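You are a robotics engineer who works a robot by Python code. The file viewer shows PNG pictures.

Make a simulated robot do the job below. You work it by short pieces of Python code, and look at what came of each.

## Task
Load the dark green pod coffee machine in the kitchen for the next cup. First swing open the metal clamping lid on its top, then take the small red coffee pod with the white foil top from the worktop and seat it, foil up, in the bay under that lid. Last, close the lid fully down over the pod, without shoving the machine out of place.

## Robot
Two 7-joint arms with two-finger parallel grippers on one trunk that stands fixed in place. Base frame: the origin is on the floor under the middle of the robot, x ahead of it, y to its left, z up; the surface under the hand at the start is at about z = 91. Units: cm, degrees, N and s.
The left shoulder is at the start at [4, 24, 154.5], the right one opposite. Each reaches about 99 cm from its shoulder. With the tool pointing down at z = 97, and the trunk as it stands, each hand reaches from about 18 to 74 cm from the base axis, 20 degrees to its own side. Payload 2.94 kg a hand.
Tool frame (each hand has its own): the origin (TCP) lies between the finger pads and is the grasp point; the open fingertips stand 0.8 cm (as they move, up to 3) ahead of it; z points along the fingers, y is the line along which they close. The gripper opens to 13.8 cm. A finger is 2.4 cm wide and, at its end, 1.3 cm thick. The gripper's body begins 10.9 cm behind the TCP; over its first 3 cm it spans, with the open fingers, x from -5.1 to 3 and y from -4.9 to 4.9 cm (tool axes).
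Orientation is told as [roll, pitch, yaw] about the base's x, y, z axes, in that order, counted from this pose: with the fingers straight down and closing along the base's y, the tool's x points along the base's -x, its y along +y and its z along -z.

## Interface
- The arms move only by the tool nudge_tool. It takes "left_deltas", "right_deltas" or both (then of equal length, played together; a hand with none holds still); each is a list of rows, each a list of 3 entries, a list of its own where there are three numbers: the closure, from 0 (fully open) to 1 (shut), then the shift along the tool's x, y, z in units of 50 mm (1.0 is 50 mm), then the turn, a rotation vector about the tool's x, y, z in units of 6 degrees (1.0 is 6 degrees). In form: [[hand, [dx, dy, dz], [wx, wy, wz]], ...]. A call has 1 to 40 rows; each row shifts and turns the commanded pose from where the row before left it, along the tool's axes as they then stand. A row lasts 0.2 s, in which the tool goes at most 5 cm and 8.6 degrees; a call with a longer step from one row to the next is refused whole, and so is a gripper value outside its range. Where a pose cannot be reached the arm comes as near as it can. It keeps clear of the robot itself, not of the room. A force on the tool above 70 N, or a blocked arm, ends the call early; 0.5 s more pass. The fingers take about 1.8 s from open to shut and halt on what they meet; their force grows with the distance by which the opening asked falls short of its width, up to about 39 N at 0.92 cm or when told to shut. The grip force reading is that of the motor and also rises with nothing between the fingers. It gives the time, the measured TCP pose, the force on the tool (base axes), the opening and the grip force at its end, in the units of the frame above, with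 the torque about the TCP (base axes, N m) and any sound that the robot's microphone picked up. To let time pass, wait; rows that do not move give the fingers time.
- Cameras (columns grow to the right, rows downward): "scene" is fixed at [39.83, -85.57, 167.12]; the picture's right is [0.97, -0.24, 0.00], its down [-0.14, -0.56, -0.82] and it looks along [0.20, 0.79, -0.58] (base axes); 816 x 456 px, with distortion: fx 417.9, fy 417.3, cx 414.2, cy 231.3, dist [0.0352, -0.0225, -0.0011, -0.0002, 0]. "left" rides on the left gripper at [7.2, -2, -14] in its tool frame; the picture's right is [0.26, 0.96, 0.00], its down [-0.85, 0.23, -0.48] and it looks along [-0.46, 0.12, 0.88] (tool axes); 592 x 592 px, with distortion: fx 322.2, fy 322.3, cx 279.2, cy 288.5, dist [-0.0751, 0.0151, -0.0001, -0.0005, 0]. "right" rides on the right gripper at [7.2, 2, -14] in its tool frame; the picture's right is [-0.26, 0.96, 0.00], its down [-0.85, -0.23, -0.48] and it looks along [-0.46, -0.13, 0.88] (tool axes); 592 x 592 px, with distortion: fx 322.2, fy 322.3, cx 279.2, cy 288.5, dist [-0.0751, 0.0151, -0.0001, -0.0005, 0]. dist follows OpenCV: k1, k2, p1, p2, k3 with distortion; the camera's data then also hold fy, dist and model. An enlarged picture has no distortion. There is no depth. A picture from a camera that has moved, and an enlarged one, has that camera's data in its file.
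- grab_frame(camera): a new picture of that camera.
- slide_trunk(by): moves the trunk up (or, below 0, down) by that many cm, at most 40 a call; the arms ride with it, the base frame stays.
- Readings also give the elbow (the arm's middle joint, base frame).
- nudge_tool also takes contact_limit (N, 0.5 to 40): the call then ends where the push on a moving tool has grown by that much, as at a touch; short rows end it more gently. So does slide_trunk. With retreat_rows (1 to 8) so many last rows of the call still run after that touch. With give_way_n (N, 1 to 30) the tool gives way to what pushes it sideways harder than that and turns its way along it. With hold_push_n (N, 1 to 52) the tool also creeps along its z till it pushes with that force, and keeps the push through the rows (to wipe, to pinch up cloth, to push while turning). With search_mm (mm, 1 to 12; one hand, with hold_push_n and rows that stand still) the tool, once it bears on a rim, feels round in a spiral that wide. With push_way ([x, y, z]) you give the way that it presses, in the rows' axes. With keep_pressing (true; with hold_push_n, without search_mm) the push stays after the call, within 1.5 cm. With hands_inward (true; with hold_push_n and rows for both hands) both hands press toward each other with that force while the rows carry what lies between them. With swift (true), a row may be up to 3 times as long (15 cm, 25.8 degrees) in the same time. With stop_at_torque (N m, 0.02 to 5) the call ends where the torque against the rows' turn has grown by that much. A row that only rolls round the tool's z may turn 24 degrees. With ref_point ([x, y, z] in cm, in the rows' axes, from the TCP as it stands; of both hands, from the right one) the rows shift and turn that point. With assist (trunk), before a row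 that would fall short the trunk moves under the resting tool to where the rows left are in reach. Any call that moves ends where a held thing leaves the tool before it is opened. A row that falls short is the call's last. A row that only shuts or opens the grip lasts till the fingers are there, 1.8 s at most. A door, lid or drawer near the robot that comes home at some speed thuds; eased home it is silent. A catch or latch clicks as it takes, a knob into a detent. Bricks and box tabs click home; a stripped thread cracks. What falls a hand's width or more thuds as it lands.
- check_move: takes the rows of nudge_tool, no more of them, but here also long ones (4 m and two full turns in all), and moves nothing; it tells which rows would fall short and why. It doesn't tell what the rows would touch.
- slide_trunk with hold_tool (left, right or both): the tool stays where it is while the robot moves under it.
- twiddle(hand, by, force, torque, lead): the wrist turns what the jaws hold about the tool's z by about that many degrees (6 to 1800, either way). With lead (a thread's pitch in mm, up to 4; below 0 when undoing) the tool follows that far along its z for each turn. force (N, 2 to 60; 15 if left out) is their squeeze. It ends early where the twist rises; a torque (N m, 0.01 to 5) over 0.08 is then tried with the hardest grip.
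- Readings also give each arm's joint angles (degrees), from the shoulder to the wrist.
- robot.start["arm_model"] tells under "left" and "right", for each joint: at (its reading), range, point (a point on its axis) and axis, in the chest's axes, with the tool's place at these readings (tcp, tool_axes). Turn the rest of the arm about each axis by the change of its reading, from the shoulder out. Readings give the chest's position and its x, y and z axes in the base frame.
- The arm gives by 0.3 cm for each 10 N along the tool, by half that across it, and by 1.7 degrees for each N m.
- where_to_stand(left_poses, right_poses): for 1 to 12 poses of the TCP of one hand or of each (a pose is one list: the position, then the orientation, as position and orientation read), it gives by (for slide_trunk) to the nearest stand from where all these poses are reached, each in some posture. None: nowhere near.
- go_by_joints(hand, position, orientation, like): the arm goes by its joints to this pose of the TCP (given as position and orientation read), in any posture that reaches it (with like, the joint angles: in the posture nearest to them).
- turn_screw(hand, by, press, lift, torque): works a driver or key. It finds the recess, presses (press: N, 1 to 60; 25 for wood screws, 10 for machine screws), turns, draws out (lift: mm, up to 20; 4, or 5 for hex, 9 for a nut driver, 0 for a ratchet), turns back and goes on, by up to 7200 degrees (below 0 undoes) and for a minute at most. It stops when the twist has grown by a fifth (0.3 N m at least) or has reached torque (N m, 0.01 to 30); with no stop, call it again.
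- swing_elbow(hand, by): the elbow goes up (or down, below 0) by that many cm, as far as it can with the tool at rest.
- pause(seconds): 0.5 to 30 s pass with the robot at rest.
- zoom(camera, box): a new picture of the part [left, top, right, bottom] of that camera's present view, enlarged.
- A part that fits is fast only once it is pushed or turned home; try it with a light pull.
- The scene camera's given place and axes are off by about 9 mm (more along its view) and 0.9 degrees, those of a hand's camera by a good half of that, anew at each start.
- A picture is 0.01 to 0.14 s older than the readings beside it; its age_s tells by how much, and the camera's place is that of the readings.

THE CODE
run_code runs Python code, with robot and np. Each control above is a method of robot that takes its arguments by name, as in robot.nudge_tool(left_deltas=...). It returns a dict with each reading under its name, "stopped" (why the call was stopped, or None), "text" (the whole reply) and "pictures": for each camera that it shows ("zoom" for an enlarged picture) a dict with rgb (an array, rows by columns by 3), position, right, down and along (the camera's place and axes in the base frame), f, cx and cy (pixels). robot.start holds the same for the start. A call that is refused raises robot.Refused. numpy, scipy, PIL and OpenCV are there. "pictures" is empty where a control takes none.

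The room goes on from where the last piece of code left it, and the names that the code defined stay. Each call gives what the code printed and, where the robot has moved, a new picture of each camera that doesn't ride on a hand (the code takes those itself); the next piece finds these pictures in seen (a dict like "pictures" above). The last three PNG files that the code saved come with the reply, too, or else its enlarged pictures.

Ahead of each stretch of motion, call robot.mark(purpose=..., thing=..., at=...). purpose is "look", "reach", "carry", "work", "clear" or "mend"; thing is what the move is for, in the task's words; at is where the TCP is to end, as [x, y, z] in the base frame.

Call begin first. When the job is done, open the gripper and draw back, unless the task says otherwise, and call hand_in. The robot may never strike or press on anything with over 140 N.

Request:
begin()

```text
The code runs in /workdir/runs/start0.
clock: 0.0
left_position: [50.79, 4.17, 143.22]
left_orientation: [0.0, 0.1, -0.1]
left_wrist_force: [-0.7, 0.0, -0.2]
left_ft_torque: [-0.01, -0.01, 0.03]
left_finger_gap: 13.81
left_grasp_force: 0.1
left_joint angles: [115.4, 48.6, -88.9, 107.2, 118.7, -80.2, 77.6]
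left_elbow: [34.34, 36.01, 173.22]
right_position: [50.28, -30.3, 140.33]
right_orientation: [0.1, -0.1, 0.0]
right_wrist_force: [-0.2, 0.6, 0.2]
right_ft_torque: [0.02, 0.0, 0.06]
right_finger_gap: 13.8
right_grasp_force: 0.0
right_joint angles: [72.5, 73.0, -50.8, 95.5, -83.6, 104.7, -140.4]
right_elbow: [26.48, -54.22, 157.03]
trunk travel left (down, up): [-68.6, 4.8]
chest position: [0.01, -0.09, 151.51]
chest axes: [[1.0, -0.0002, -0.001], [0.0002, 1.0, 0.0002], [0.001, -0.0002, 1.0]]
at 0 s; pictures: scene
```

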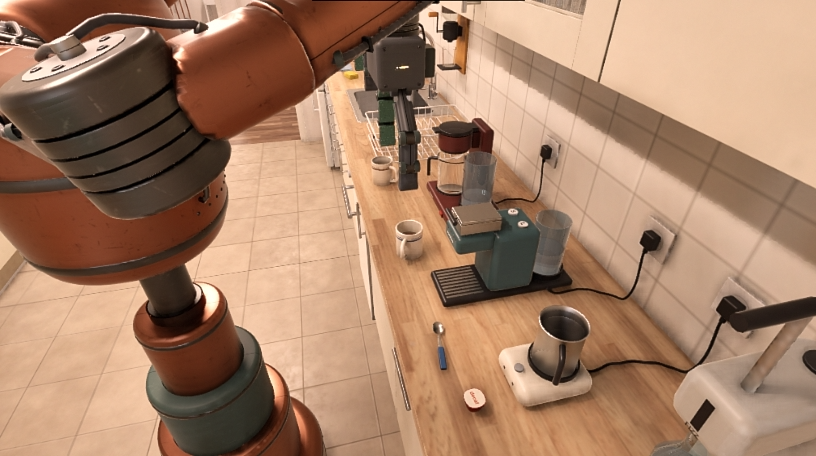

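```python
from PIL import Image
import json
def save(p,name): Image.fromarray(p['rgb']).save(name)
def info(p): return {k:(v if k!='rgb' else v.shape) for k,v in p.items()}
print(robot.start.keys())
print(json.dumps(robot.start['arm_model'],default=str))
z=robot.zoom(camera='scene',box=[420,180,580,320]); zm=z['pictures']['zoom']; save(zm,'z1.png'); print(info(zm))
L0=robot.grab_frame(camera='left')['pictures']['left']; save(L0,'l0.png'); print(info(L0))
R0=robot.grab_frame(camera='right')['pictures']['right']; save(R0,'r0.png'); print(info(R0))
S0=robot.start['pictures']['scene']; print(info(S0))
```

```text
dict_keys(['stopped', 'text', 'clock', 'left_position', 'left_orientation', 'left_wrist_force', 'left_ft_torque', 'left_finger_gap', 'left_grasp_force', 'left_joint angles', 'left_elbow', 'right_position', 'right_orientation', 'right_wrist_force', 'right_ft_torque', 'right_finger_gap', 'right_grasp_force', 'right_joint angles', 'right_elbow', 'trunk travel left (down, up)', 'chest position', 'chest axes', 'pictures', 'arm_model'])
{"left": {"at": [115.44, 48.58, -88.85, 107.24, 118.74, -80.18, 77.61], "range": [[-66.0, 170.0], [-23.0, 147.0], [-147.0, 147.0], [2.0, 144.0], [-164.0, 164.0], [-115.0, 115.0], [-172.0, 172.0]], "point": [[1.95, 17.53, 0.01], [3.93, 24.0, 2.99], [12.58, 28.37, 8.66], [34.24, 35.76, 21.81], [39.36, 25.47, 21.45], [50.75, 4.26, 17.48], [50.76, 4.26, 11.98]], "axis": [[0.0001, -0.9554, -0.2953], [-0.4298, -0.2667, 0.8626], [-0.7707, -0.3893, -0.5044], [0.4392, 0.249, -0.8632], [-0.2125, 0.9624, 0.1694], [-0.9765, -0.2154, -0.0018], [-0.0021, 0.0008, 1.0]], "slides": [false, false, false, false, false, false, false], "tcp": [50.8, 4.24, -8.22], "tool_axes": [[-1.0, -0.0008, -0.0021], [-0.0008, 1.0, -0.0008], [0.0021, -0.0008, -1.0]]}, "right":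 {"at": [72.5, 72.99, -50.77, 95.55, -83.58, 104.67, -140.42], "range": [[-66.0, 170.0], [-23.0, 147.0], [-147.0, 147.0], [2.0, 144.0], [-164.0, 164.0], [-115.0, 115.0], [-172.0, 172.0]], "point": [[1.95, -17.46, 0.02], [4.04, -24.41, 1.48], [10.06, -33.84, 2.41], [26.64, -54.16, 5.43], [36.82, -49.83, 8.59], [50.17, -30.3, 14.57], [50.18, -30.3, 9.07]], "axis": [[-0.0001, -0.9553, 0.2957], [-0.3005, -0.282, -0.9111], [0.536, -0.8401, 0.0833], [-0.2663, -0.0746, 0.961], [0.7456, 0.616, 0.2544], [-0.6369, 0.771, -0.0002], [0.0011, 0.0007, -1.0]], "slides": [false, false, false, false, false, false, false], "tcp": [50.2, -30.29, -11.13], "tool_axes": [[-1.0, 0.0004, -0.0011], [0.0004, 1.0, 0.0007], [0.0011, 0.0007, -1.0]]}}
{'position': array([ 39.83, -85.57, 167.12]), 'right': array([ 0.9711, -0.2388,  0.    ]), 'down': array([-0.1376, -0.5594, -0.8174]), 'along': array([ 0.1952,  0.7937, -0.5761]), 'f': 1350.1, 'cx': 131.9, 'cy': 165.8, 'age_s': 0.113, 'rgb': (453, 816, 3)}
{'position': array([ 43.63,   2.15, 157.09]), 'right': array([-2.624e-01,  9.650e-01, -3.000e-04]), 'down': array([0.8483, 0.2307, 0.4767]), 'along': array([ 0.46  ,  0.1248, -0.8791]), 'f': 322.2, 'cx': 279.2, 'cy': 288.5, 'fy': 322.3, 'dist': array([-0.0751,  0.0151, -0.0001, -0.0005,  0.    ]), 'model': 'radial', 'age_s': 0.048, 'rgb': (592, 592, 3)}
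{'position': array([ 43.07, -28.45, 154.22]), 'right': array([0.2631, 0.9647, 0.0018]), 'down': array([ 0.8492, -0.2325,  0.4741]), 'along': array([ 0.4577, -0.1232, -0.8805]), 'f': 322.2, 'cx': 279.2, 'cy': 288.5, 'fy': 322.3, 'dist': array([-0.0751,  0.0151, -0.0001, -0.0005,  0.    ]), 'model': 'radial', 'age_s': 0.022, 'rgb': (592, 592, 3)}
{'position': array([ 39.83, -85.57, 167.12]), 'right': array([ 0.9711, -0.2388,  0.    ]), 'down': array([-0.1376, -0.5594, -0.8174]), 'along': array([ 0.1952,  0.7937, -0.5761]), 'f': 417.9, 'cx': 414.2, 'cy': 231.3, 'fy': 417.3, 'dist': array([ 0.0352, -0.0225, -0.0011, -0.0002,  0.    ]), 'model': 'radial', 'age_s': 0.113, 'rgb': (456, 816, 3)}
at 0 s; pictures: z1.png, l0.png, r0.png
```

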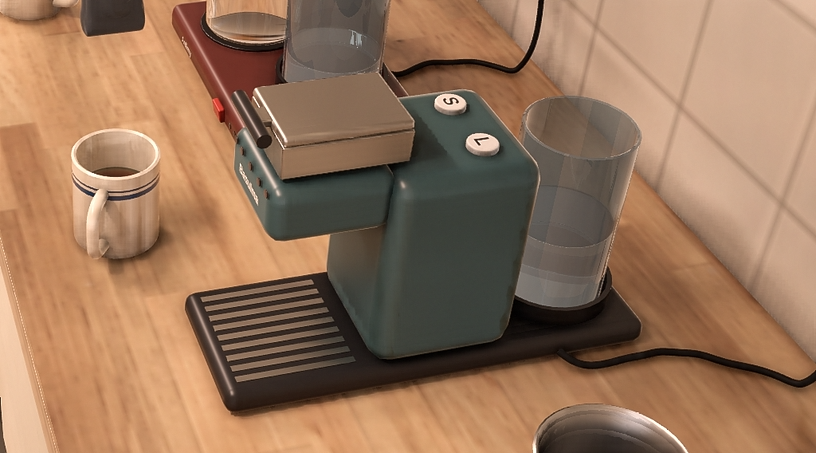

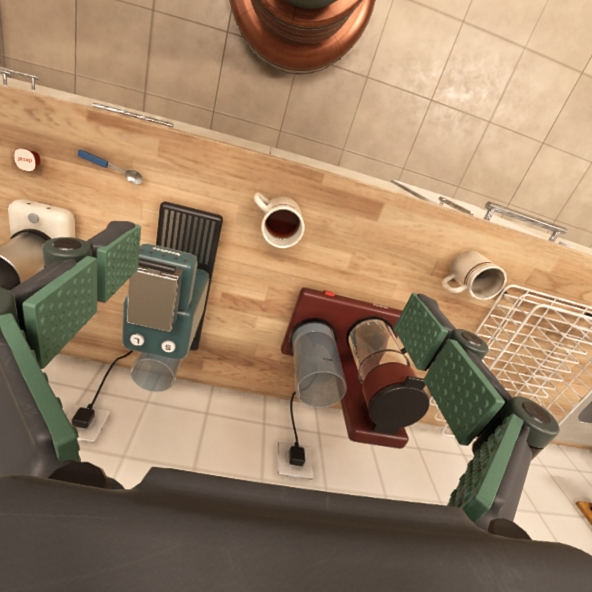

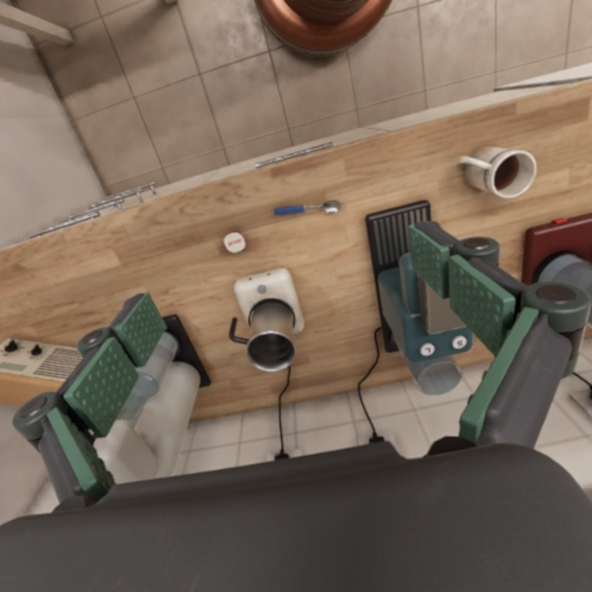

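```python
def zoom(cam,box,name):
    p=robot.zoom(camera=cam,box=box)['pictures']['zoom']; save(p,name); return p
ZS=zoom('scene',[440,190,520,260],'a.png'); print(info(ZS))
ZL=zoom('left',[100,235,220,355],'b.png'); print(info(ZL))
ZR=zoom('right',[370,240,490,360],'c.png'); print(info(ZR))
```

```text
{'position': array([ 39.83, -85.57, 167.12]), 'right': array([ 0.9711, -0.2388,  0.    ]), 'down': array([-0.1376, -0.5594, -0.8174]), 'along': array([ 0.1952,  0.7937, -0.5761]), 'f': 2697.1, 'cx': -16.1, 'cy': 266.8, 'age_s': 0.113, 'rgb': (453, 816, 3)}
{'position': array([ 43.63,   2.15, 157.09]), 'right': array([-2.624e-01,  9.650e-01, -3.000e-04]), 'down': array([0.8483, 0.2307, 0.4767]), 'along': array([ 0.46  ,  0.1248, -0.8791]), 'f': 1532.1, 'cx': 874.0, 'cy': 264.1, 'age_s': 0.048, 'rgb': (592, 592, 3)}
{'position': array([ 43.07, -28.45, 154.22]), 'right': array([0.2631, 0.9647, 0.0018]), 'down': array([ 0.8492, -0.2325,  0.4741]), 'along': array([ 0.4577, -0.1232, -0.8805]), 'f': 1500.3, 'cx': -425.8, 'cy': 240.1, 'age_s': 0.022, 'rgb': (592, 592, 3)}
at 0 s; pictures: a.png, b.png, c.png
```

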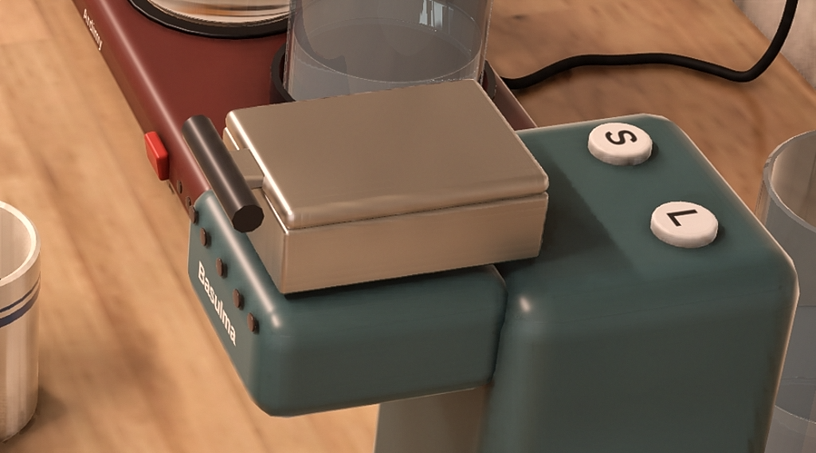

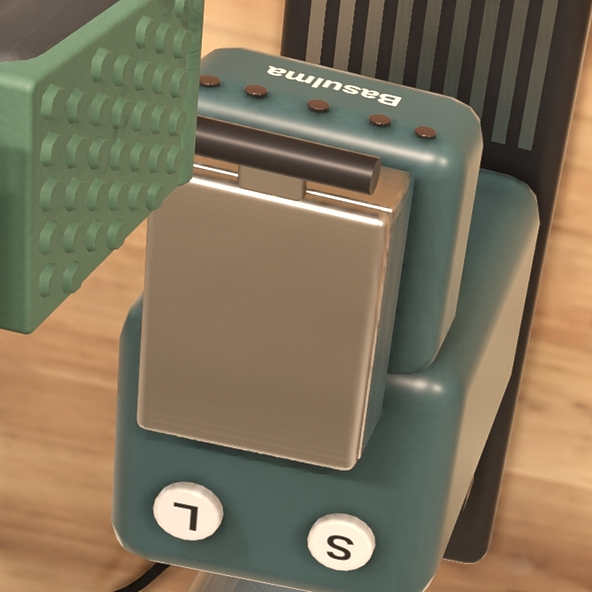

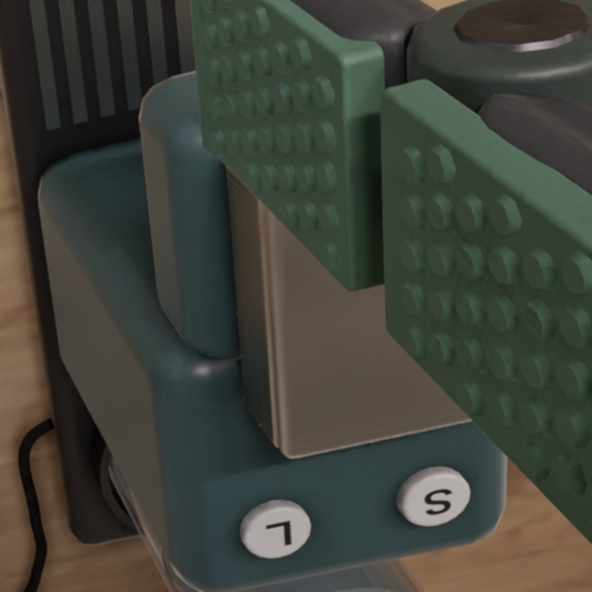

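```python
PS=zoom('scene',[445,375,505,425],'a.png'); print(info(PS))
PL=zoom('left',[0,130,60,190],'b.png'); print(info(PL))
PR=zoom('right',[205,213,265,273],'c.png'); print(info(PR))
```

```text
{'position': array([ 39.83, -85.57, 167.12]), 'right': array([ 0.9711, -0.2388,  0.    ]), 'down': array([-0.1376, -0.5594, -0.8174]), 'along': array([ 0.1952,  0.7937, -0.5761]), 'f': 3809.2, 'cx': -143.9, 'cy': -1306.6, 'age_s': 0.113, 'rgb': (453, 816, 3)}
{'position': array([ 43.63,   2.15, 157.09]), 'right': array([-2.624e-01,  9.650e-01, -3.000e-04]), 'down': array([0.8483, 0.2307, 0.4767]), 'along': array([ 0.46  ,  0.1248, -0.8791]), 'f': 2714.2, 'cx': 2512.7, 'cy': 1440.5, 'age_s': 0.048, 'rgb': (592, 592, 3)}
{'position': array([ 43.07, -28.45, 154.22]), 'right': array([0.2631, 0.9647, 0.0018]), 'down': array([ 0.8492, -0.2325,  0.4741]), 'along': array([ 0.4577, -0.1232, -0.8805]), 'f': 3150.4, 'cx': 730.4, 'cy': 743.4, 'age_s': 0.022, 'rgb': (592, 592, 3)}
at 0 s; pictures: a.png, b.png, c.png
```

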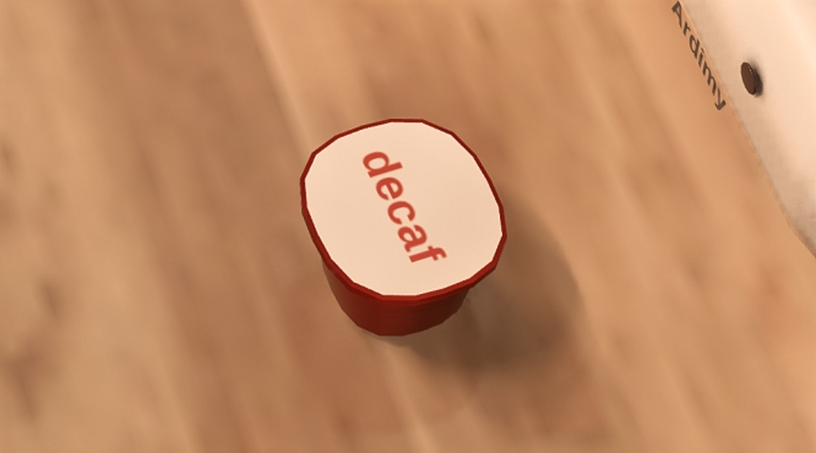

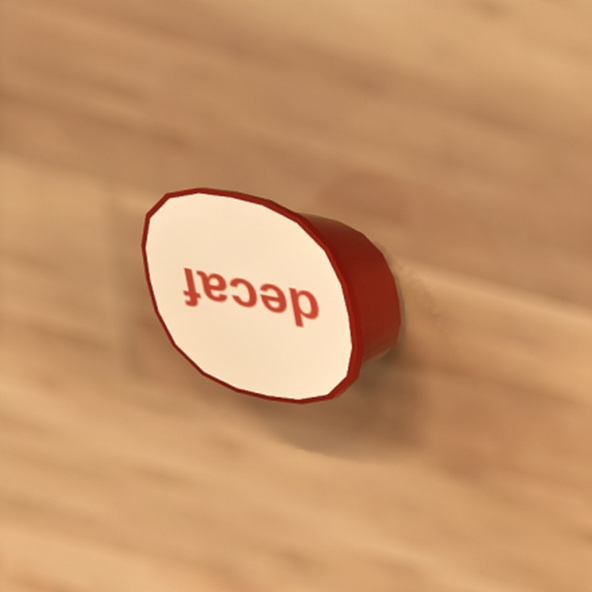

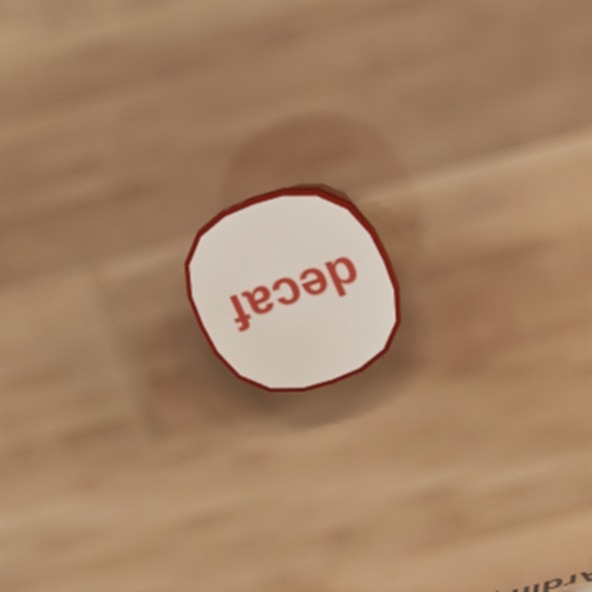

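```python
import cv2
from scipy.spatial.transform import Rotation as Rot
from scipy.optimize import least_squares
np.set_printoptions(precision=2,suppress=True,linewidth=160)
def ray(p,u,v):
    if 'dist' in p:
        K=np.array([[p['f'],0,p['cx']],[0,p['fy'],p['cy']],[0,0,1]])
        x,y=cv2.undistortPoints(np.array([[[u,v]]],float),K,np.array(p['dist']))[0,0]
    else: x,y=(u-p['cx'])/p['f'],(v-p['cy'])/p['f']
    d=x*np.array(p['right'])+y*np.array(p['down'])+np.array(p['along'])
    return np.array(p['position']),d/np.linalg.norm(d)
def tri(obs):
    A=np.zeros((3,3));b=np.zeros(3);rs=[ray(*o) for o in obs]
    for o,d in rs:
        M=np.eye(3)-np.outer(d,d);A+=M;b+=M@o
    X=np.linalg.solve(A,b)
    return X,np.array([np.linalg.norm(np.cross(X-o,d)) for o,d in rs])
def atz(p,u,v,z):
    o,d=ray(p,u,v);return o+d*(z-o[2])/d[2]
def proj(p,X):
    X=np.atleast_2d(X)-np.array(p['position'])
    c=np.stack([X@np.array(p[k]) for k in('right','down','along')],1)
    if 'dist' in p:
        K=np.array([[p['f'],0,p['cx']],[0,p['fy'],p['cy']],[0,0,1]])
        return cv2.projectPoints(c,np.zeros(3),np.zeros(3),K,np.array(p['dist']))[0][:,0]
    return c[:,:2]/c[:,2:]*p['f']+[p['cx'],p['cy']]
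pts={
'pod':[(PS,403,208),(PL,250,296),(PR,293,291)],
'S':[(ZS,620,140),(ZL,341,543),(ZR,436,498)],
'L':[(ZS,685,220),(ZL,187,513),(ZR,277,531)],
'lid_back_right':[(ZS,548,178),(ZL,138,428),(ZR,290,458)],
'lid_back_left':[(ZS,477,79),(ZL,354,470)],
'lid_front_left':[(ZS,228,111),(ZL,386,217)],
'bar_left':[(ZS,197,128),(ZL,376,176)],
}
for k,o in pts.items(): print(k,*tri(o), [tri([o[i],o[j]])[0] for i in range(len(o)) for j in range(i)])
for k,(p,u,v) in {'podS':(PS,403,208),'podL':(PL,250,296),'podR':(PR,293,291)}.items(): print(k,atz(p,u,v,94))
```

```text
pod [ 62.06 -42.53  94.89] [0.2  0.08 0.27] [array([ 62.18, -42.57,  94.95]), array([ 62.07, -42.49,  94.75]), array([ 61.89, -42.41,  95.1 ])]
S [ 83.71  -7.49 111.89] [0.3  0.14 0.44] [array([ 83.83,  -7.46, 112.07]), array([ 83.6 ,  -7.55, 111.9 ]), array([ 83.77,  -7.49, 111.6 ])]
L [ 83.7  -13.06 111.93] [0.26 0.18 0.44] [array([ 83.83, -13.03, 112.11]), array([ 83.61, -13.09, 111.9 ]), array([ 83.75, -13.08, 111.69])]
lid_back_right [ 77.66 -13.71 115.16] [0.23 0.19 0.42] [array([ 77.8 , -13.7 , 115.32]), array([ 77.6 , -13.7 , 115.09]), array([ 77.64, -13.72, 115.01])]
lid_back_left [ 77.94  -6.7  115.13] [0.14 0.14] [array([ 77.94,  -6.7 , 115.13])]
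lid_front_left [ 68.15  -6.76 115.19] [0.22 0.22] [array([ 68.15,  -6.76, 115.19])]
bar_left [ 66.88  -7.25 115.  ] [0.17 0.17] [array([ 66.88,  -7.25, 115.  ])]
podS [ 62.54 -42.    94.  ]
podL [ 62.39 -43.24  94.  ]
podR [ 62.06 -42.65  94.  ]
at 0 s; pictures: none, as the robot has not moved
```

```python
for u,v in [(815,189),(600,82),(520,42)]:
    o,d=ray(S0,u,v); print(d, [atz(S0,u,v,z) for z in (140,145,150)])
print('plug',tri([(S0,650,240),(L0,84,415),(R0,376,440)]))
print('plug2',tri([(S0,545,152),(L0,297,455)]))
print('wall base',atz(S0,690,360,91),atz(S0,600,262,91),atz(L0,250,393,91),atz(R0,300,405,91))
print('front edge',atz(S0,420,440,91),atz(L0,270,148,91),atz(R0,350,143,91))
A=zoom('scene',[400,0,816,230],'a.png')
B=zoom('scene',[445,200,485,230],'b.png');ZS2=B
C=zoom('scene',[480,198,520,230],'c.png');ZS3=C
```

```text
[ 0.82  0.45 -0.36] [array([101.62, -51.44, 140.  ]), array([ 90.23, -57.74, 145.  ]), array([ 78.84, -64.03, 150.  ])]
[ 0.58  0.77 -0.25] [array([103.36,  -1.71, 140.  ]), array([ 91.65, -17.17, 145.  ]), array([ 79.94, -32.63, 150.  ])]
[ 0.45  0.88 -0.19] [array([104.91,  42.44, 140.  ]), array([ 92.91,  18.84, 145.  ]), array([ 80.91,  -4.76, 150.  ])]
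plug (array([109.21, -24.14, 110.22]), array([0.74, 0.5 , 1.24]))
plug2 (array([109.57,  24.38, 110.84]), array([0.11, 0.11]))
wall base [112.37 -42.53  91.  ] [113.36  -8.13  91.  ] [113.21  12.39  91.  ] [113.24 -41.42  91.  ]
front edge [ 50.69 -45.89  91.  ] [49.24  1.84 91.  ] [ 50.32 -16.94  91.  ]
at 0 s; pictures: a.png, b.png, c.png
```

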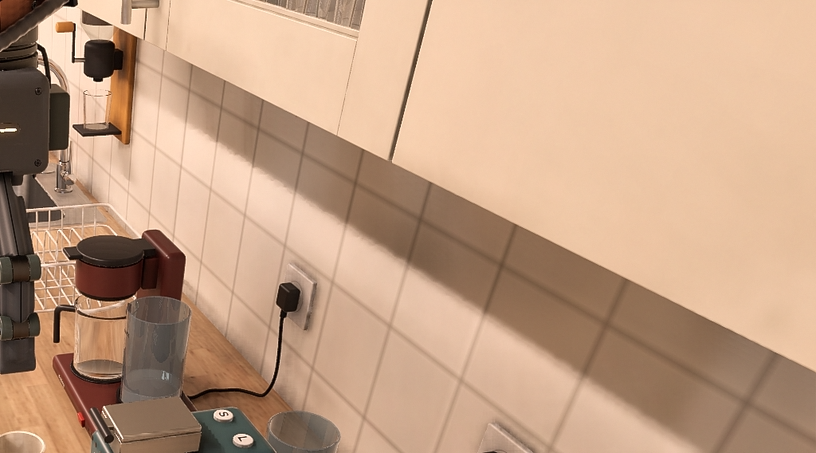

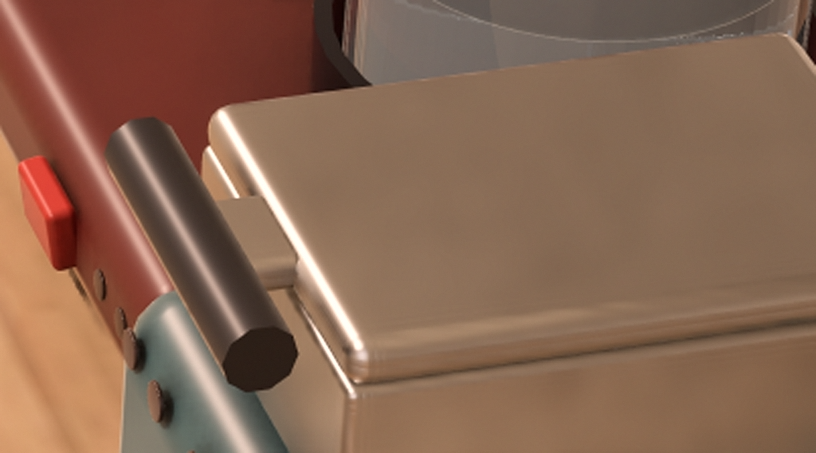

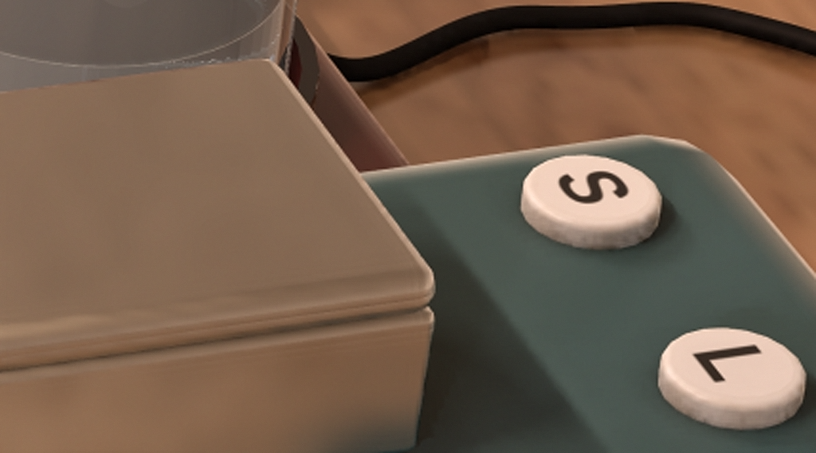

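```python
def aty(p,u,v,y):
    o,d=ray(p,u,v);return o+d*(y-o[1])/d[1]
for n,a in {'bar R end':(ZS2,260,358,-13.15),'bar R l':(ZS2,223,362,-13.15),'bar R r':(ZS2,297,354,-13.15),'bar R top':(ZS2,262,326,-13.15),'bar R bot':(ZS2,258,390,-13.15),
 'seam front':(ZS2,352,388,-13.7),'seam back':(ZS3,434,306,-13.7),'lid top back':(ZS3,432,272,-13.6),'lid top front':(ZS2,356,345,-13.6),'housing bot front':(ZS,284,293,-13.7),'housing bot back':(ZS,541,256,-13.7)}.items(): print(n,aty(*a))
for n,a in {'tab R':(ZS2,297,258,115.1),'tab L':(ZS2,258,196,115.1),'bar L top':(ZS2,145,117,115.45)}.items(): print(n,atz(*a))
for n,a in {'tabR':(ZL,238,187,115.1),'tabL':(ZL,303,199,115.1),'barLend':(ZL,376,176,114.85),'barL top':(ZL,372,172,115.4),'lid FL':(ZL,391,213,114.85),'lid BL':(ZL,357,470,114.85),'lid BR':(ZL,137,428,115.1),'lid R':(ZL,150,215,115.1)}.items(): print(n,atz(*a))
R_DOWN=np.diag([-1.,1,-1])
def R_of(o): return Rot.from_euler('xyz',o,degrees=True).as_matrix()@R_DOWN
def o_of(R): return Rot.from_matrix(R@R_DOWN.T).as_euler('xyz',degrees=True)
def pose(r,h): return np.array(r[h+'_position']),R_of(r[h+'_orientation'])
def rows_of(start,path):
    p,R=start;out=[]
    for g,q,Q in path:
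        out.append([float(g),(R.T@(q-p)/5).tolist(),(Rot.from_matrix(R.T@Q).as_rotvec(degrees=True)/6).tolist()]);p,R=q,Q
    return out
def clo(w): return 1-w/13.8
def ease(t): return t*t*(3-2*t)
def bez(P,t):
    P=[np.array(x,float) for x in P]
    while len(P)>1: P=[a*(1-t)+b*t for a,b in zip(P,P[1:])]
    return P[0]
def slerp(A,B,t): return A@Rot.from_rotvec(Rot.from_matrix(A.T@B).as_rotvec()*t).as_matrix()
def curve(start,end,n,g0,g1,via=(),turn_by=1.0):
    out=[]
    for i in range(1,n+1):
        s=ease(i/n); out.append((g0+(g1-g0)*min(1,i/(n*0.8)),bez([start[0],*via,end[0]],s),slerp(start[1],end[1],ease(min(1,i/n/turn_by)))))
    return out
rad=np.radians
def lidR(p,psi,sg=1):
    e=np.array([np.cos(rad(p)),0,-np.sin(rad(p))]);Y=np.array([0,1.,0])
    z=np.cos(rad(psi))*e-np.sin(rad(psi))*Y;x=sg*(np.sin(rad(psi))*e+np.cos(rad(psi))*Y)
    return np.stack([x,np.cross(z,x),z],1),e
BAR=np.array([66.7,-7.25,114.85]);HINGE=np.array([77.7,-7.25,114.6])
def barat(th): return HINGE+Rot.from_euler('y',th,degrees=True).apply(BAR-HINGE)
def lidpose(th,p,psi,sg=1,a0=0.3,b0=-1.3,tip=3.0):
    R,e=lidR(p,psi,sg); return barat(th)+a0*e+np.array([0,b0,0])-tip*R[:,2],R
st=robot.start
for sg in (1,-1):
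  for psi in (25,35,45):
    g=lidpose(0,15,psi,sg); pre=(g[0]-4*g[1][:,2],g[1])
    path=curve(pose(st,'left'),pre,24,0,0.8)+[(0.8,*g)]+[(0.9,*lidpose(th,15+45*th/105,psi,sg)) for th in np.linspace(0,105,12)[1:]]
    print(sg,psi,robot.check_move(left_deltas=rows_of(pose(st,'left'),path))['text'])
```

```text
bar R end [ 67.   -13.15 115.04]
bar R l [ 66.42 -13.15 115.06]
bar R r [ 67.57 -13.15 115.02]
bar R top [ 67.   -13.15 115.61]
bar R bot [ 67.   -13.15 114.46]
seam front [ 68.26 -13.7  114.66]
seam back [ 77.91 -13.7  114.75]
lid top back [ 77.85 -13.6  115.35]
lid top front [ 68.31 -13.6  115.35]
housing bot front [ 68.32 -13.7  112.01]
housing bot back [ 77.98 -13.7  111.98]
tab R [ 68.36 -10.81 115.1 ]
tab L [ 68.33  -9.03 115.1 ]
bar L top [ 67.16  -6.96 115.45]
tabR [ 68.1  -11.21 115.1 ]
tabL [ 67.99  -9.27 115.1 ]
barLend [ 66.77  -7.27 114.85]
barL top [ 66.37  -7.28 115.4 ]
lid FL [ 67.91  -6.68 114.85]
lid BL [ 77.97  -6.65 114.85]
lid BR [ 77.96 -13.81 115.1 ]
lid R [ 69.78 -13.75 115.1 ]
1 25 every row is in reach
1 35 every row is in reach
1 45 every row is in reach
-1 25 every row is in reach
-1 35 every row is in reach
-1 45 every row is in reach
at 0 s; pictures: scene
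```

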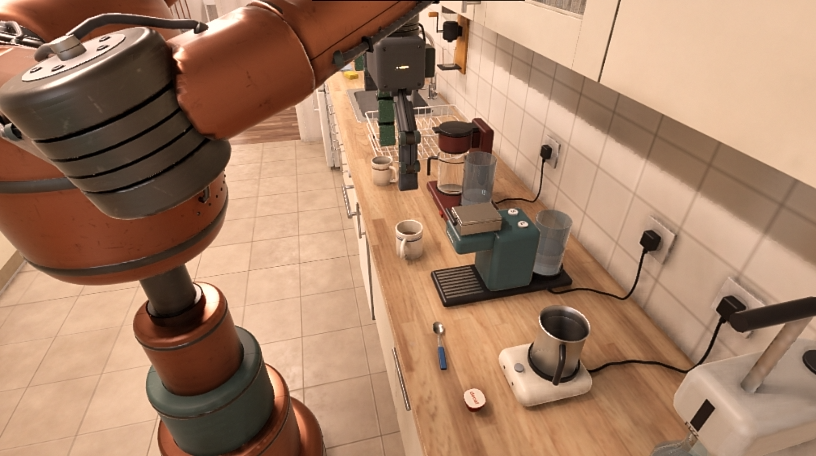

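```python
AM=robot.start['arm_model'];CH=np.array(st['chest position'])
def fk(h,q,ch=CH):
    m=AM[h];R=np.eye(3);t=np.zeros(3);P=[];Ax=[]
    for i in range(7):
        p=R@np.array(m['point'][i])+t;a=R@np.array(m['axis'][i]);P.append(p+ch);Ax.append(a)
        Q=Rot.from_rotvec(a*rad(q[i]-m['at'][i])).as_matrix();R=Q@R;t=Q@(t-p)+p
    return R@np.array(m['tcp'])+t+ch,R@np.array(m['tool_axes']).T,np.array(P),np.array(Ax)
def ik(h,q,p,R):
    q=np.array(q,float)
    for _ in range(30):
        t,Q,P,Ax=fk(h,q)
        e=np.r_[(p-t)/30,Rot.from_matrix(R@Q.T).as_rotvec()]
        J=np.vstack([np.cross(Ax,t-P).T/30,Ax.T])
        q+=np.degrees(J.T@np.linalg.solve(J@J.T+1e-4*np.eye(6),e))
    return q
def sim(h,q,path,every=4):
    for i,(g,p,R) in enumerate(path):
        q=ik(h,q,p,R)
        if i%every==every-1 or i==len(path)-1:
            t,Q,P,_=fk(h,q);print(i,q.round(),'tcp',t.round(1),'elb',P[3].round(),'wr',P[5].round())
for sg,psi in ((1,35),(1,45),(-1,35)):
    g=lidpose(0,20,psi,sg); pre=(g[0]-4*g[1][:,2],g[1])
    path=curve(pose(st,'left'),pre,24,0,0.8)+[(0.8,*g)]+[(0.9,*lidpose(th,20+40*th/105,psi,sg)) for th in np.linspace(0,105,12)[1:]]
    print(sg,psi);sim('left',st['left_joint angles'],path)
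print('mug',tri([(S0,409,226),(L0,283,226),(R0,514,174)]))
print('tank',tri([(S0,480,157),(L0,321,385)]))
print('redtop',tri([(S0,456,127),(L0,398,405)]))
print('jug',tri([(S0,564,323),(R0,271,350)]))
print('frother base',tri([(S0,519,368),(R0,262,289),(L0,34,217)]))
```

```text
1 35
3 [115.  47. -91. 111. 111. -77.  76.] tcp [ 51.6   3.5 141.3] elb [ 35.  35. 173.] wr [ 49.   3. 167.]
7 [114.  44. -98. 121.  86. -70.  75.] tcp [ 53.6   1.9 136.3] elb [ 36.  34. 172.] wr [ 44.   1. 160.]
11 [ 107.   40. -111.  127.   45.  -68.   76.] tcp [ 56.2  -0.2 130. ] elb [ 39.  32. 167.] wr [ 39.   1. 149.]
15 [  96.   36. -124.  120.    4.  -66.   72.] tcp [ 58.8  -2.3 123.6] elb [ 40.  32. 159.] wr [ 38.   5. 137.]
19 [  89.   33. -131.  105.  -26.  -60.   72.] tcp [ 60.8  -3.9 118.7] elb [ 41.  32. 153.] wr [ 40.   9. 127.]
23 [  86.   31. -133.   97.  -37.  -57.   74.] tcp [ 61.6  -4.5 116.7] elb [ 41.  32. 151.] wr [ 42.  10. 124.]
27 [  95.   33. -129.   94.  -30.  -37.   80.] tcp [ 66.3  -6.8 121.2] elb [ 41.  31. 157.] wr [ 48.   8. 132.]
31 [  98.   36. -122.   82.  -26.   -7.   85.] tcp [ 72.1  -6.8 126.3] elb [ 40.  32. 160.] wr [ 57.   8. 141.]
35 [  93.   27. -116.   50.  -16.   27.   81.] tcp [ 79.7  -6.8 127. ] elb [ 42.  27. 155.] wr [ 69.   8. 145.]
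1 45
3 [115.  48. -91. 112. 110. -76.  76.] tcp [ 51.6   3.6 141.2] elb [ 35.  35. 173.] wr [ 49.   3. 167.]
7 [113.  47. -98. 123.  83. -68.  75.] tcp [ 53.8   2.2 136.3] elb [ 36.  35. 171.] wr [ 44.   2. 160.]
11 [ 103.   44. -111.  129.   37.  -64.   75.] tcp [ 56.6   0.3 129.8] elb [ 38.  36. 165.] wr [ 39.   4. 148.]
15 [  89.   43. -121.  118.   -9.  -57.   70.] tcp [ 59.3  -1.6 123.4] elb [ 39.  38. 156.] wr [ 39.   9. 136.]
19 [  79.   41. -121.   98.  -45.  -44.   75.] tcp [ 61.5  -3.  118.4] elb [ 39.  39. 149.] wr [ 43.  13. 126.]
23 [  77.   39. -120.   88.  -62.  -41.   83.] tcp [ 62.3  -3.6 116.4] elb [ 38.  38. 147.] wr [ 45.  15. 123.]
27 [  84.   39. -116.   85.  -60.  -24.   95.] tcp [ 66.6  -6.4 121. ] elb [ 40.  37. 152.] wr [ 51.  12. 130.]
31 [ 70.  39. -77.  71. -73.  19.  98.] tcp [ 72.3  -6.4 126.1] elb [ 38.  38. 145.] wr [ 60.  12. 139.]
35 [ 74.  24. -69.  37. -56.  44.  81.] tcp [ 79.9  -6.4 126.7] elb [ 40.  29. 144.] wr [ 71.  12. 142.]
-1 35
3 [113.  51. -90. 110. 115. -73.  82.] tcp [ 51.6   3.5 141.3] elb [ 34.  37. 172.] wr [ 51.   6. 167.]
7 [107.  55. -93. 119. 101. -54.  97.] tcp [ 53.6   1.9 136.3] elb [ 34.  41. 169.] wr [ 50.  10. 161.]
11 [ 92.  57. -98. 125.  59. -36. 133.] tcp [ 56.2  -0.2 130. ] elb [ 35.  45. 161.] wr [ 47.  13. 150.]
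15 [ 61.  51. -84. 118.  14. -37. 160.] tcp [ 58.8  -2.3 123.6] elb [ 33.  46. 143.] wr [ 44.  13. 138.]
19 [ 39.  38. -70. 106. -14. -34. 170.] tcp [ 60.8  -3.9 118.7] elb [ 27.  43. 129.] wr [ 42.  11. 128.]
23 [ 30.  31. -63.  99. -26. -30. 174.] tcp [ 61.6  -4.5 116.7] elb [ 23.  40. 124.] wr [ 42.  10. 124.]
27 [ 48.  34. -70. 100.   1. -37. 174.] tcp [ 66.3  -6.8 121.2] elb [ 32.  39. 132.] wr [ 48.   8. 132.]
31 [ 68.  37. -77.  94.  39. -35. 168.] tcp [ 72.1  -6.8 126.3] elb [ 38.  38. 144.] wr [ 57.   8. 141.]
35 [ 83.  29. -81.  67.  92. -36. 134.] tcp [ 79.7  -6.8 127. ] elb [ 41.  30. 151.] wr [ 69.   8. 145.]
mug (array([ 60.64,   7.21, 101.36]), array([0.69, 0.31, 0.55]))
tank (array([ 86.03,  21.86, 112.48]), array([0.76, 0.76]))
redtop (array([ 82.66,  34.97, 117.29]), array([0.63, 0.63]))
jug (array([ 79.55, -39.76, 107.85]), array([0.36, 0.36]))
frother base (array([ 72.15, -39.88,  97.25]), array([0.22, 0.25, 0.06]))
at 0 s; pictures: none, as the robot has not moved
```

```python
PSI=35
BAR=np.array([66.75,-7.25,114.85]);HINGE=np.array([77.7,-7.25,114.65])
g=lidpose(0,20,PSI); pre=(g[0]-3.5*g[1][:,2],g[1])
path=curve(pose(st,'left'),pre,24,0,clo(2.4),via=[pre[0]-6*g[1][:,2]+[0,0,1]])
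rows=rows_of(pose(st,'left'),path)
print(max(np.linalg.norm(r[2]) for r in rows)*6,robot.check_move(left_deltas=rows)['text'])
robot.mark(purpose='reach',thing='metal clamping lid',at=g[0].tolist())
r=robot.nudge_tool(left_deltas=rows);print(r['text']);cmdL=pre;print(pre[0],o_of(pre[1]))
L1=robot.grab_frame(camera='left')['pictures']['left']; save(L1,'a.png')
ZS4=zoom('scene',[420,190,490,240],'b.png')
u,v=proj(L1,BAR)[0];print(u,v)
ZL1=zoom('left',[int(u-90),int(v-80),int(u+90),int(v+100)],'c.png')
```

```text
8.043464508152274 every row is in reach
clock: 5.5
left_position: [62.22, -4.82, 116.59]
left_orientation: [73.7, -11.2, -123.4]
left_wrist_force: [0.4, 0.0, 0.1]
left_ft_torque: [0.0, 0.01, 0.0]
left_finger_gap: 2.37
left_grasp_force: 0.0
left_joint angles: [81.0, 34.0, -125.6, 95.4, -39.2, -53.2, 68.0]
left_elbow: [39.98, 34.49, 148.43]
right_position: [50.29, -30.33, 140.35]
right_orientation: [0.1, -0.1, 0.0]
right_wrist_force: [0.0, 0.0, -0.5]
right_ft_torque: [0.03, 0.02, 0.0]
right_finger_gap: 13.8
right_grasp_force: 0.1
right_joint angles: [72.6, 73.0, -50.7, 95.5, -83.5, 104.8, -140.5]
right_elbow: [26.48, -54.22, 157.03]
left joints allow a turn about the tool's z of: [260.0, -260.0]
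trunk travel left (down, up): [-68.6, 4.8]
chest position: [0.07, 0.05, 151.39]
chest axes: [[1.0, 0.0, -0.0011], [0.0, 1.0, 0.0002], [0.0011, -0.0002, 1.0]]
[ 62.03  -4.82 116.57] [  73.4   -11.31 -123.34]
280.315396601114 234.76512314343833
at 5 s; pictures: scene, a.png, b.png, c.png
```

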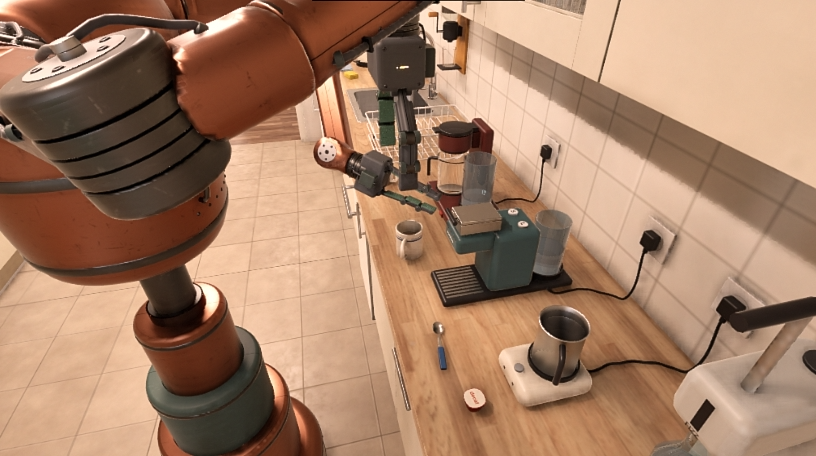

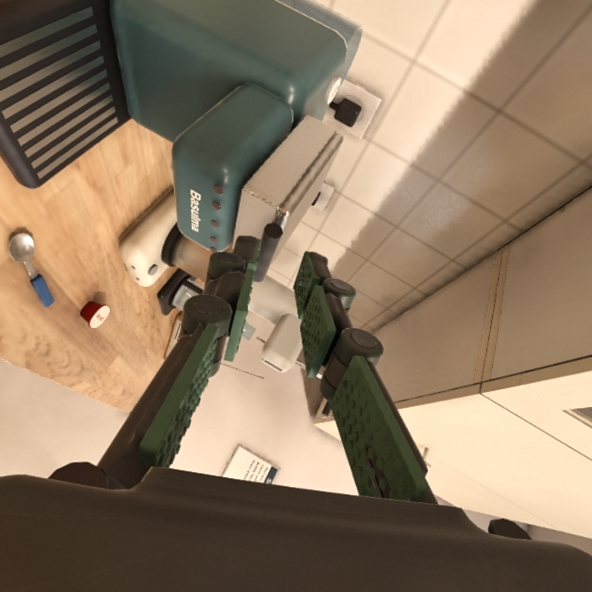

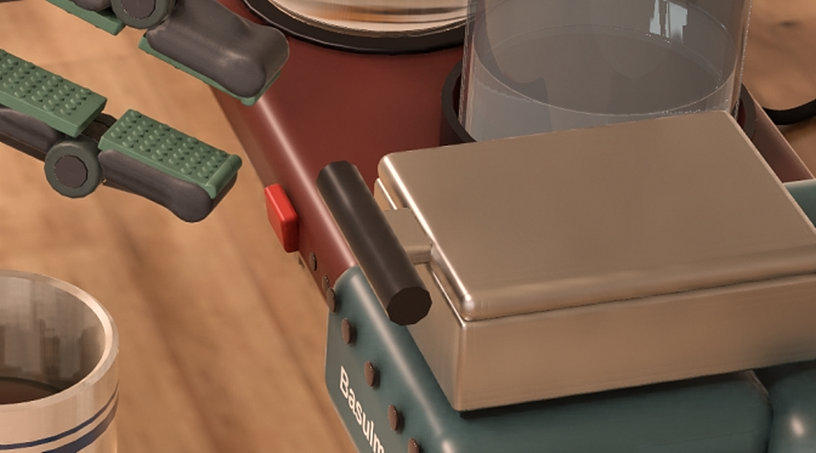

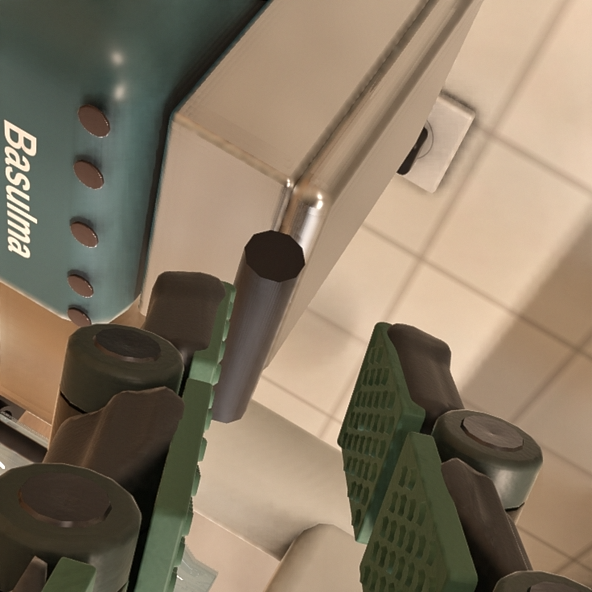

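```python
rL1=r
for p,c in [(S0,'s'),(ZS,'s'),(PS,'s'),(ZS2,'s'),(ZS3,'s'),(ZS4,'s'),(L0,'l'),(ZL,'l'),(PL,'l'),(L1,'l'),(ZL1,'l'),(R0,'r'),(ZR,'r'),(PR,'r')]: p['cam']=c
PL1=zoom('left',[70,290,125,345],'a.png');PL1['cam']='l'
ZL2=zoom('left',[230,90,380,240],'b.png');ZL2['cam']='l'
R1=robot.grab_frame(camera='right')['pictures']['right'];R1['cam']='r'; save(R1,'c.png')
```

```text
at 5 s; pictures: a.png, b.png, c.png
```

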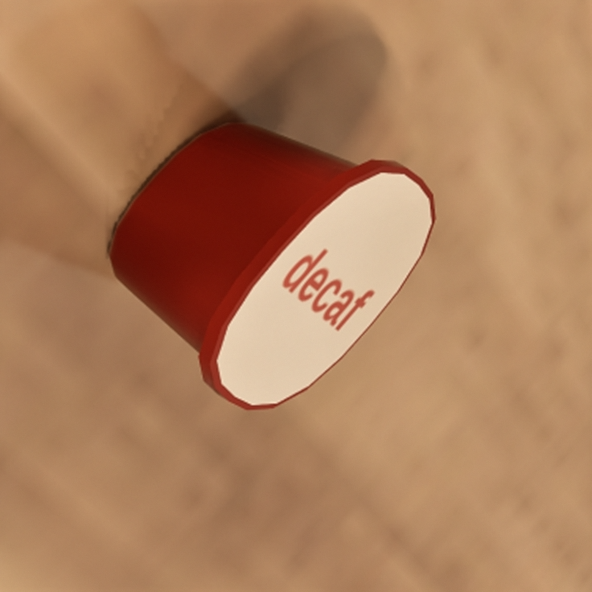

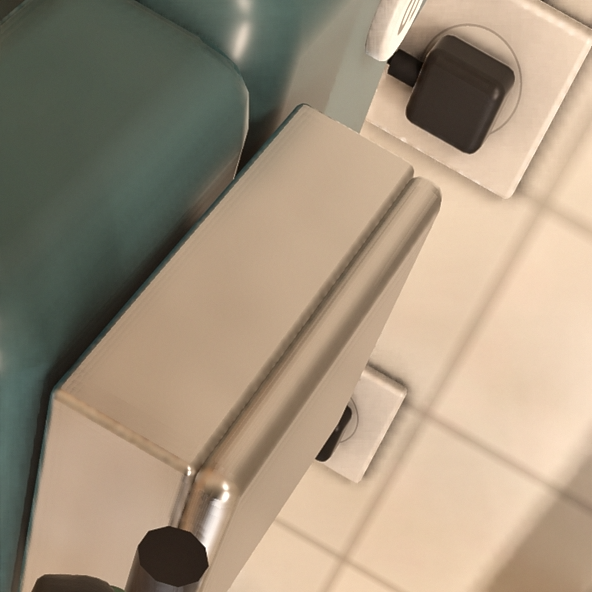

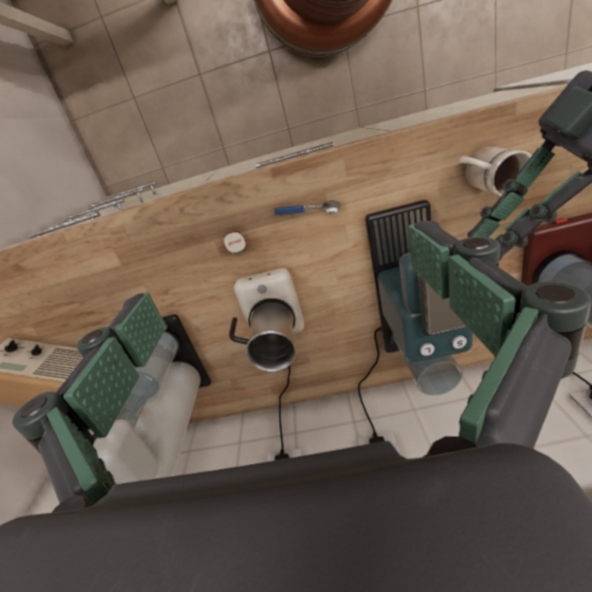

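```python
CAL={c:np.zeros(6) for c in 'slr'}
def cor(p,cal=None,extra=None):
    d=(cal or CAL)[p['cam']]
    if extra is not None: d=d+extra
    M=np.stack([p['right'],p['down'],p['along']],1);q=dict(p)
    q['position']=np.array(p['position'])+M@d[:3];M=M@Rot.from_rotvec(rad(d[3:])).as_matrix()
    q['right'],q['down'],q['along']=M.T;return q
OBS={
'pod':[(PS,403,208),(PL,250,296),(PR,293,291),(PL1,324,289)],
'S':[(ZS,620,140),(ZL,341,543),(ZR,436,498)],
'L':[(ZS,685,220),(ZL,187,513),(ZR,277,531)],
'barL':[(ZS4,338,179),(ZL,376,176),(ZL1,274,256)],
'barR':[(ZS4,409,305),(ZL1,222,403)],
'hFLb':[(ZL1,172,116),(ZL,413,177)],
'd1':[(ZL1,94,121),(ZL,425,132)],
'd2':[(ZL1,89,174),(ZL,379,120),(ZS,205,237)],
'd3':[(ZL1,84,234),(ZL,318,105),(ZS,221,267)],
'd4':[(ZL1,80,283),(ZL,256,91),(ZS,238,299)],
'd5':[(ZL1,78,317),(ZL,209,81),(ZS,253,324)],
'seamBL':[(ZL2,414,174),(ZL,360,459)],
'seamFL':[(ZL2,192,472),(ZL,392,210),(ZS4,377,181)],
}
# finger corners: (reading, hand, sx, sy, picture,u,v)
FOBS=[(rL1,'left',1,-1,ZS4,240,158),(rL1,'left',-1,-1,ZS4,213,184),(rL1,'left',-1,1,ZS4,250,105),(rL1,'left',1,-1,ZL1,233,285),(rL1,'left',1,1,ZL1,378,323),(rL1,'left',-1,1,ZL1,338,443)]
def vkey(p): return (p['cam'],)+tuple(np.round(p['position'],1))
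def ba():
    global CAL,PT,EX,FING
    names=list(OBS);views=sorted({vkey(o[0]) for n in names for o in OBS[n] if o[0]['cam']!='s'})
    x0=np.r_[np.zeros(18),1.1,0.05,3.0,np.zeros(6*len(views)),np.concatenate([tri(OBS[n])[0] for n in names])]
    def un(x):
        return {c:x[6*i:6*i+6] for i,c in enumerate('slr')},x[18:21],{v:x[21+6*i:27+6*i] for i,v in enumerate(views)},{n:x[21+6*len(views)+3*i:][:3] for i,n in enumerate(names)}
    def f(x,show=False):
        cal,fg,ex,P=un(x);res=[]
        for c in 'slr': res+=list(cal[c]/(0.6 if c=='s' else 0.33))
        for v in views: res+=list(ex[v]/[.05,.05,.05,.08,.08,.08])
        res+=list((fg-[1.1,0.05,3.0])/[.1,.1,.3])
        for n in names:
            for p,u,v in OBS[n]:
                e=proj(cor(p,cal,ex.get(vkey(p))),P[n])[0]-[u,v];res+=list(e/2.0)
                if show and np.abs(e).max()>3: print(n,p['cam'],e)
        for rr,h,sx,sy,p,u,v in FOBS:
            t,R=pose(rr,h);X=t+R@[sx*fg[0],sy*(rr[h+'_finger_gap']/2+fg[1]),fg[2]-tipdrop(rr[h+'_finger_gap'])]
            e=proj(cor(p,cal),X)[0]-[u,v];res+=list(e/3.0)
            if show: print('finger',p['cam'],e)
        return np.array(res)
    s=least_squares(f,x0,loss='soft_l1');f(s.x,True);CAL,FING,EX,PT=un(s.x)
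    print(CAL,FING,s.cost)
    for n in names: print(n,PT[n])
def tipdrop(w): return 10-np.sqrt(100-(w/2-0.64)**2)
ba()
```

```text
finger s [ 0.22 -0.66]
finger s [0.95 3.43]
finger s [-1.37 -0.75]
finger l [0.81 0.98]
finger l [-0.05  0.02]
finger l [ 0.16 -1.1 ]
{'s': array([-0.26,  0.23, -0.43, -0.17, -0.09, -0.08]), 'l': array([-0.09, -0.03,  0.21,  0.21,  0.45,  0.12]), 'r': array([ 0.05, -0.  , -0.24,  0.02,  0.09,  0.08])} [1.19 0.07 2.74] 6.2695895811462625
pod [ 62.07 -42.53  93.85]
S [ 83.75  -7.19 111.41]
L [ 83.77 -12.78 111.41]
barL [ 66.71  -7.03 114.4 ]
barR [ 66.67 -13.03 114.43]
hFLb [ 68.02  -6.55 111.29]
d1 [ 66.93  -6.55 110.21]
d2 [ 66.9   -8.06 110.21]
d3 [ 66.88 -10.04 110.22]
d4 [ 66.92 -12.03 110.19]
d5 [ 66.95 -13.55 110.19]
seamBL [ 77.62  -6.46 114.  ]
seamFL [ 67.99  -6.52 113.93]
at 5 s; pictures: none, as the robot has not moved
```

```python
BAR=np.array([66.70,-7.03,114.41]);HINGE=np.array([77.6,-7.03,114.25])
def LP(th): return lidpose(th,20+40*th/105,PSI,1,0.2,-1.45,2.74)
g=LP(0)
def brief(r,h): print(r['clock'],r['stopped'],{k[len(h)+1:]:np.round(v,2).tolist() for k,v in r.items() if k.startswith(h+'_')},[ (k,v) for k,v in r.items() if 'sound' in k or 'hear' in k])
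path=curve(pose(r,'left'),g,6,clo(2.4),clo(2.4))
robot.mark(purpose='reach',thing='metal clamping lid',at=g[0].tolist())
r=robot.nudge_tool(left_deltas=rows_of(pose(r,'left'),path),contact_limit=4);print(r['text']);print(g[0],o_of(g[1]))
ZS5=zoom('scene',[425,190,495,240],'b.png');ZS5['cam']='s'
ZL3=zoom('left',[190,160,370,340],'c.png');ZL3['cam']='l'
```

```text
clock: 7.4
left_position: [64.96, -6.83, 115.07]
left_orientation: [73.3, -11.5, -123.4]
left_wrist_force: [-1.1, -0.5, 0.3]
left_ft_torque: [0.01, 0.0, -0.01]
left_finger_gap: 2.37
left_grasp_force: 0.0
left_joint angles: [80.0, 29.9, -124.5, 87.5, -38.8, -49.3, 70.5]
left_elbow: [40.33, 31.99, 146.73]
right_position: [50.29, -30.32, 140.35]
right_orientation: [0.1, -0.1, 0.0]
right_wrist_force: [0.4, -0.3, -0.5]
right_ft_torque: [-0.02, 0.02, 0.01]
right_finger_gap: 13.8
right_grasp_force: 0.0
right_joint angles: [72.5, 73.0, -50.7, 95.5, -83.6, 104.7, -140.5]
right_elbow: [26.48, -54.22, 157.03]
left joints allow a turn about the tool's z of: [260.0, -260.0]
trunk travel left (down, up): [-68.6, 4.8]
chest position: [0.04, 0.01, 151.41]
chest axes: [[1.0, 0.0, -0.0011], [0.0, 1.0, 0.0002], [0.0011, -0.0002, 1.0]]
[ 64.78  -6.91 115.11] [  73.4   -11.31 -123.34]
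at 7 s; pictures: scene, b.png, c.png
```

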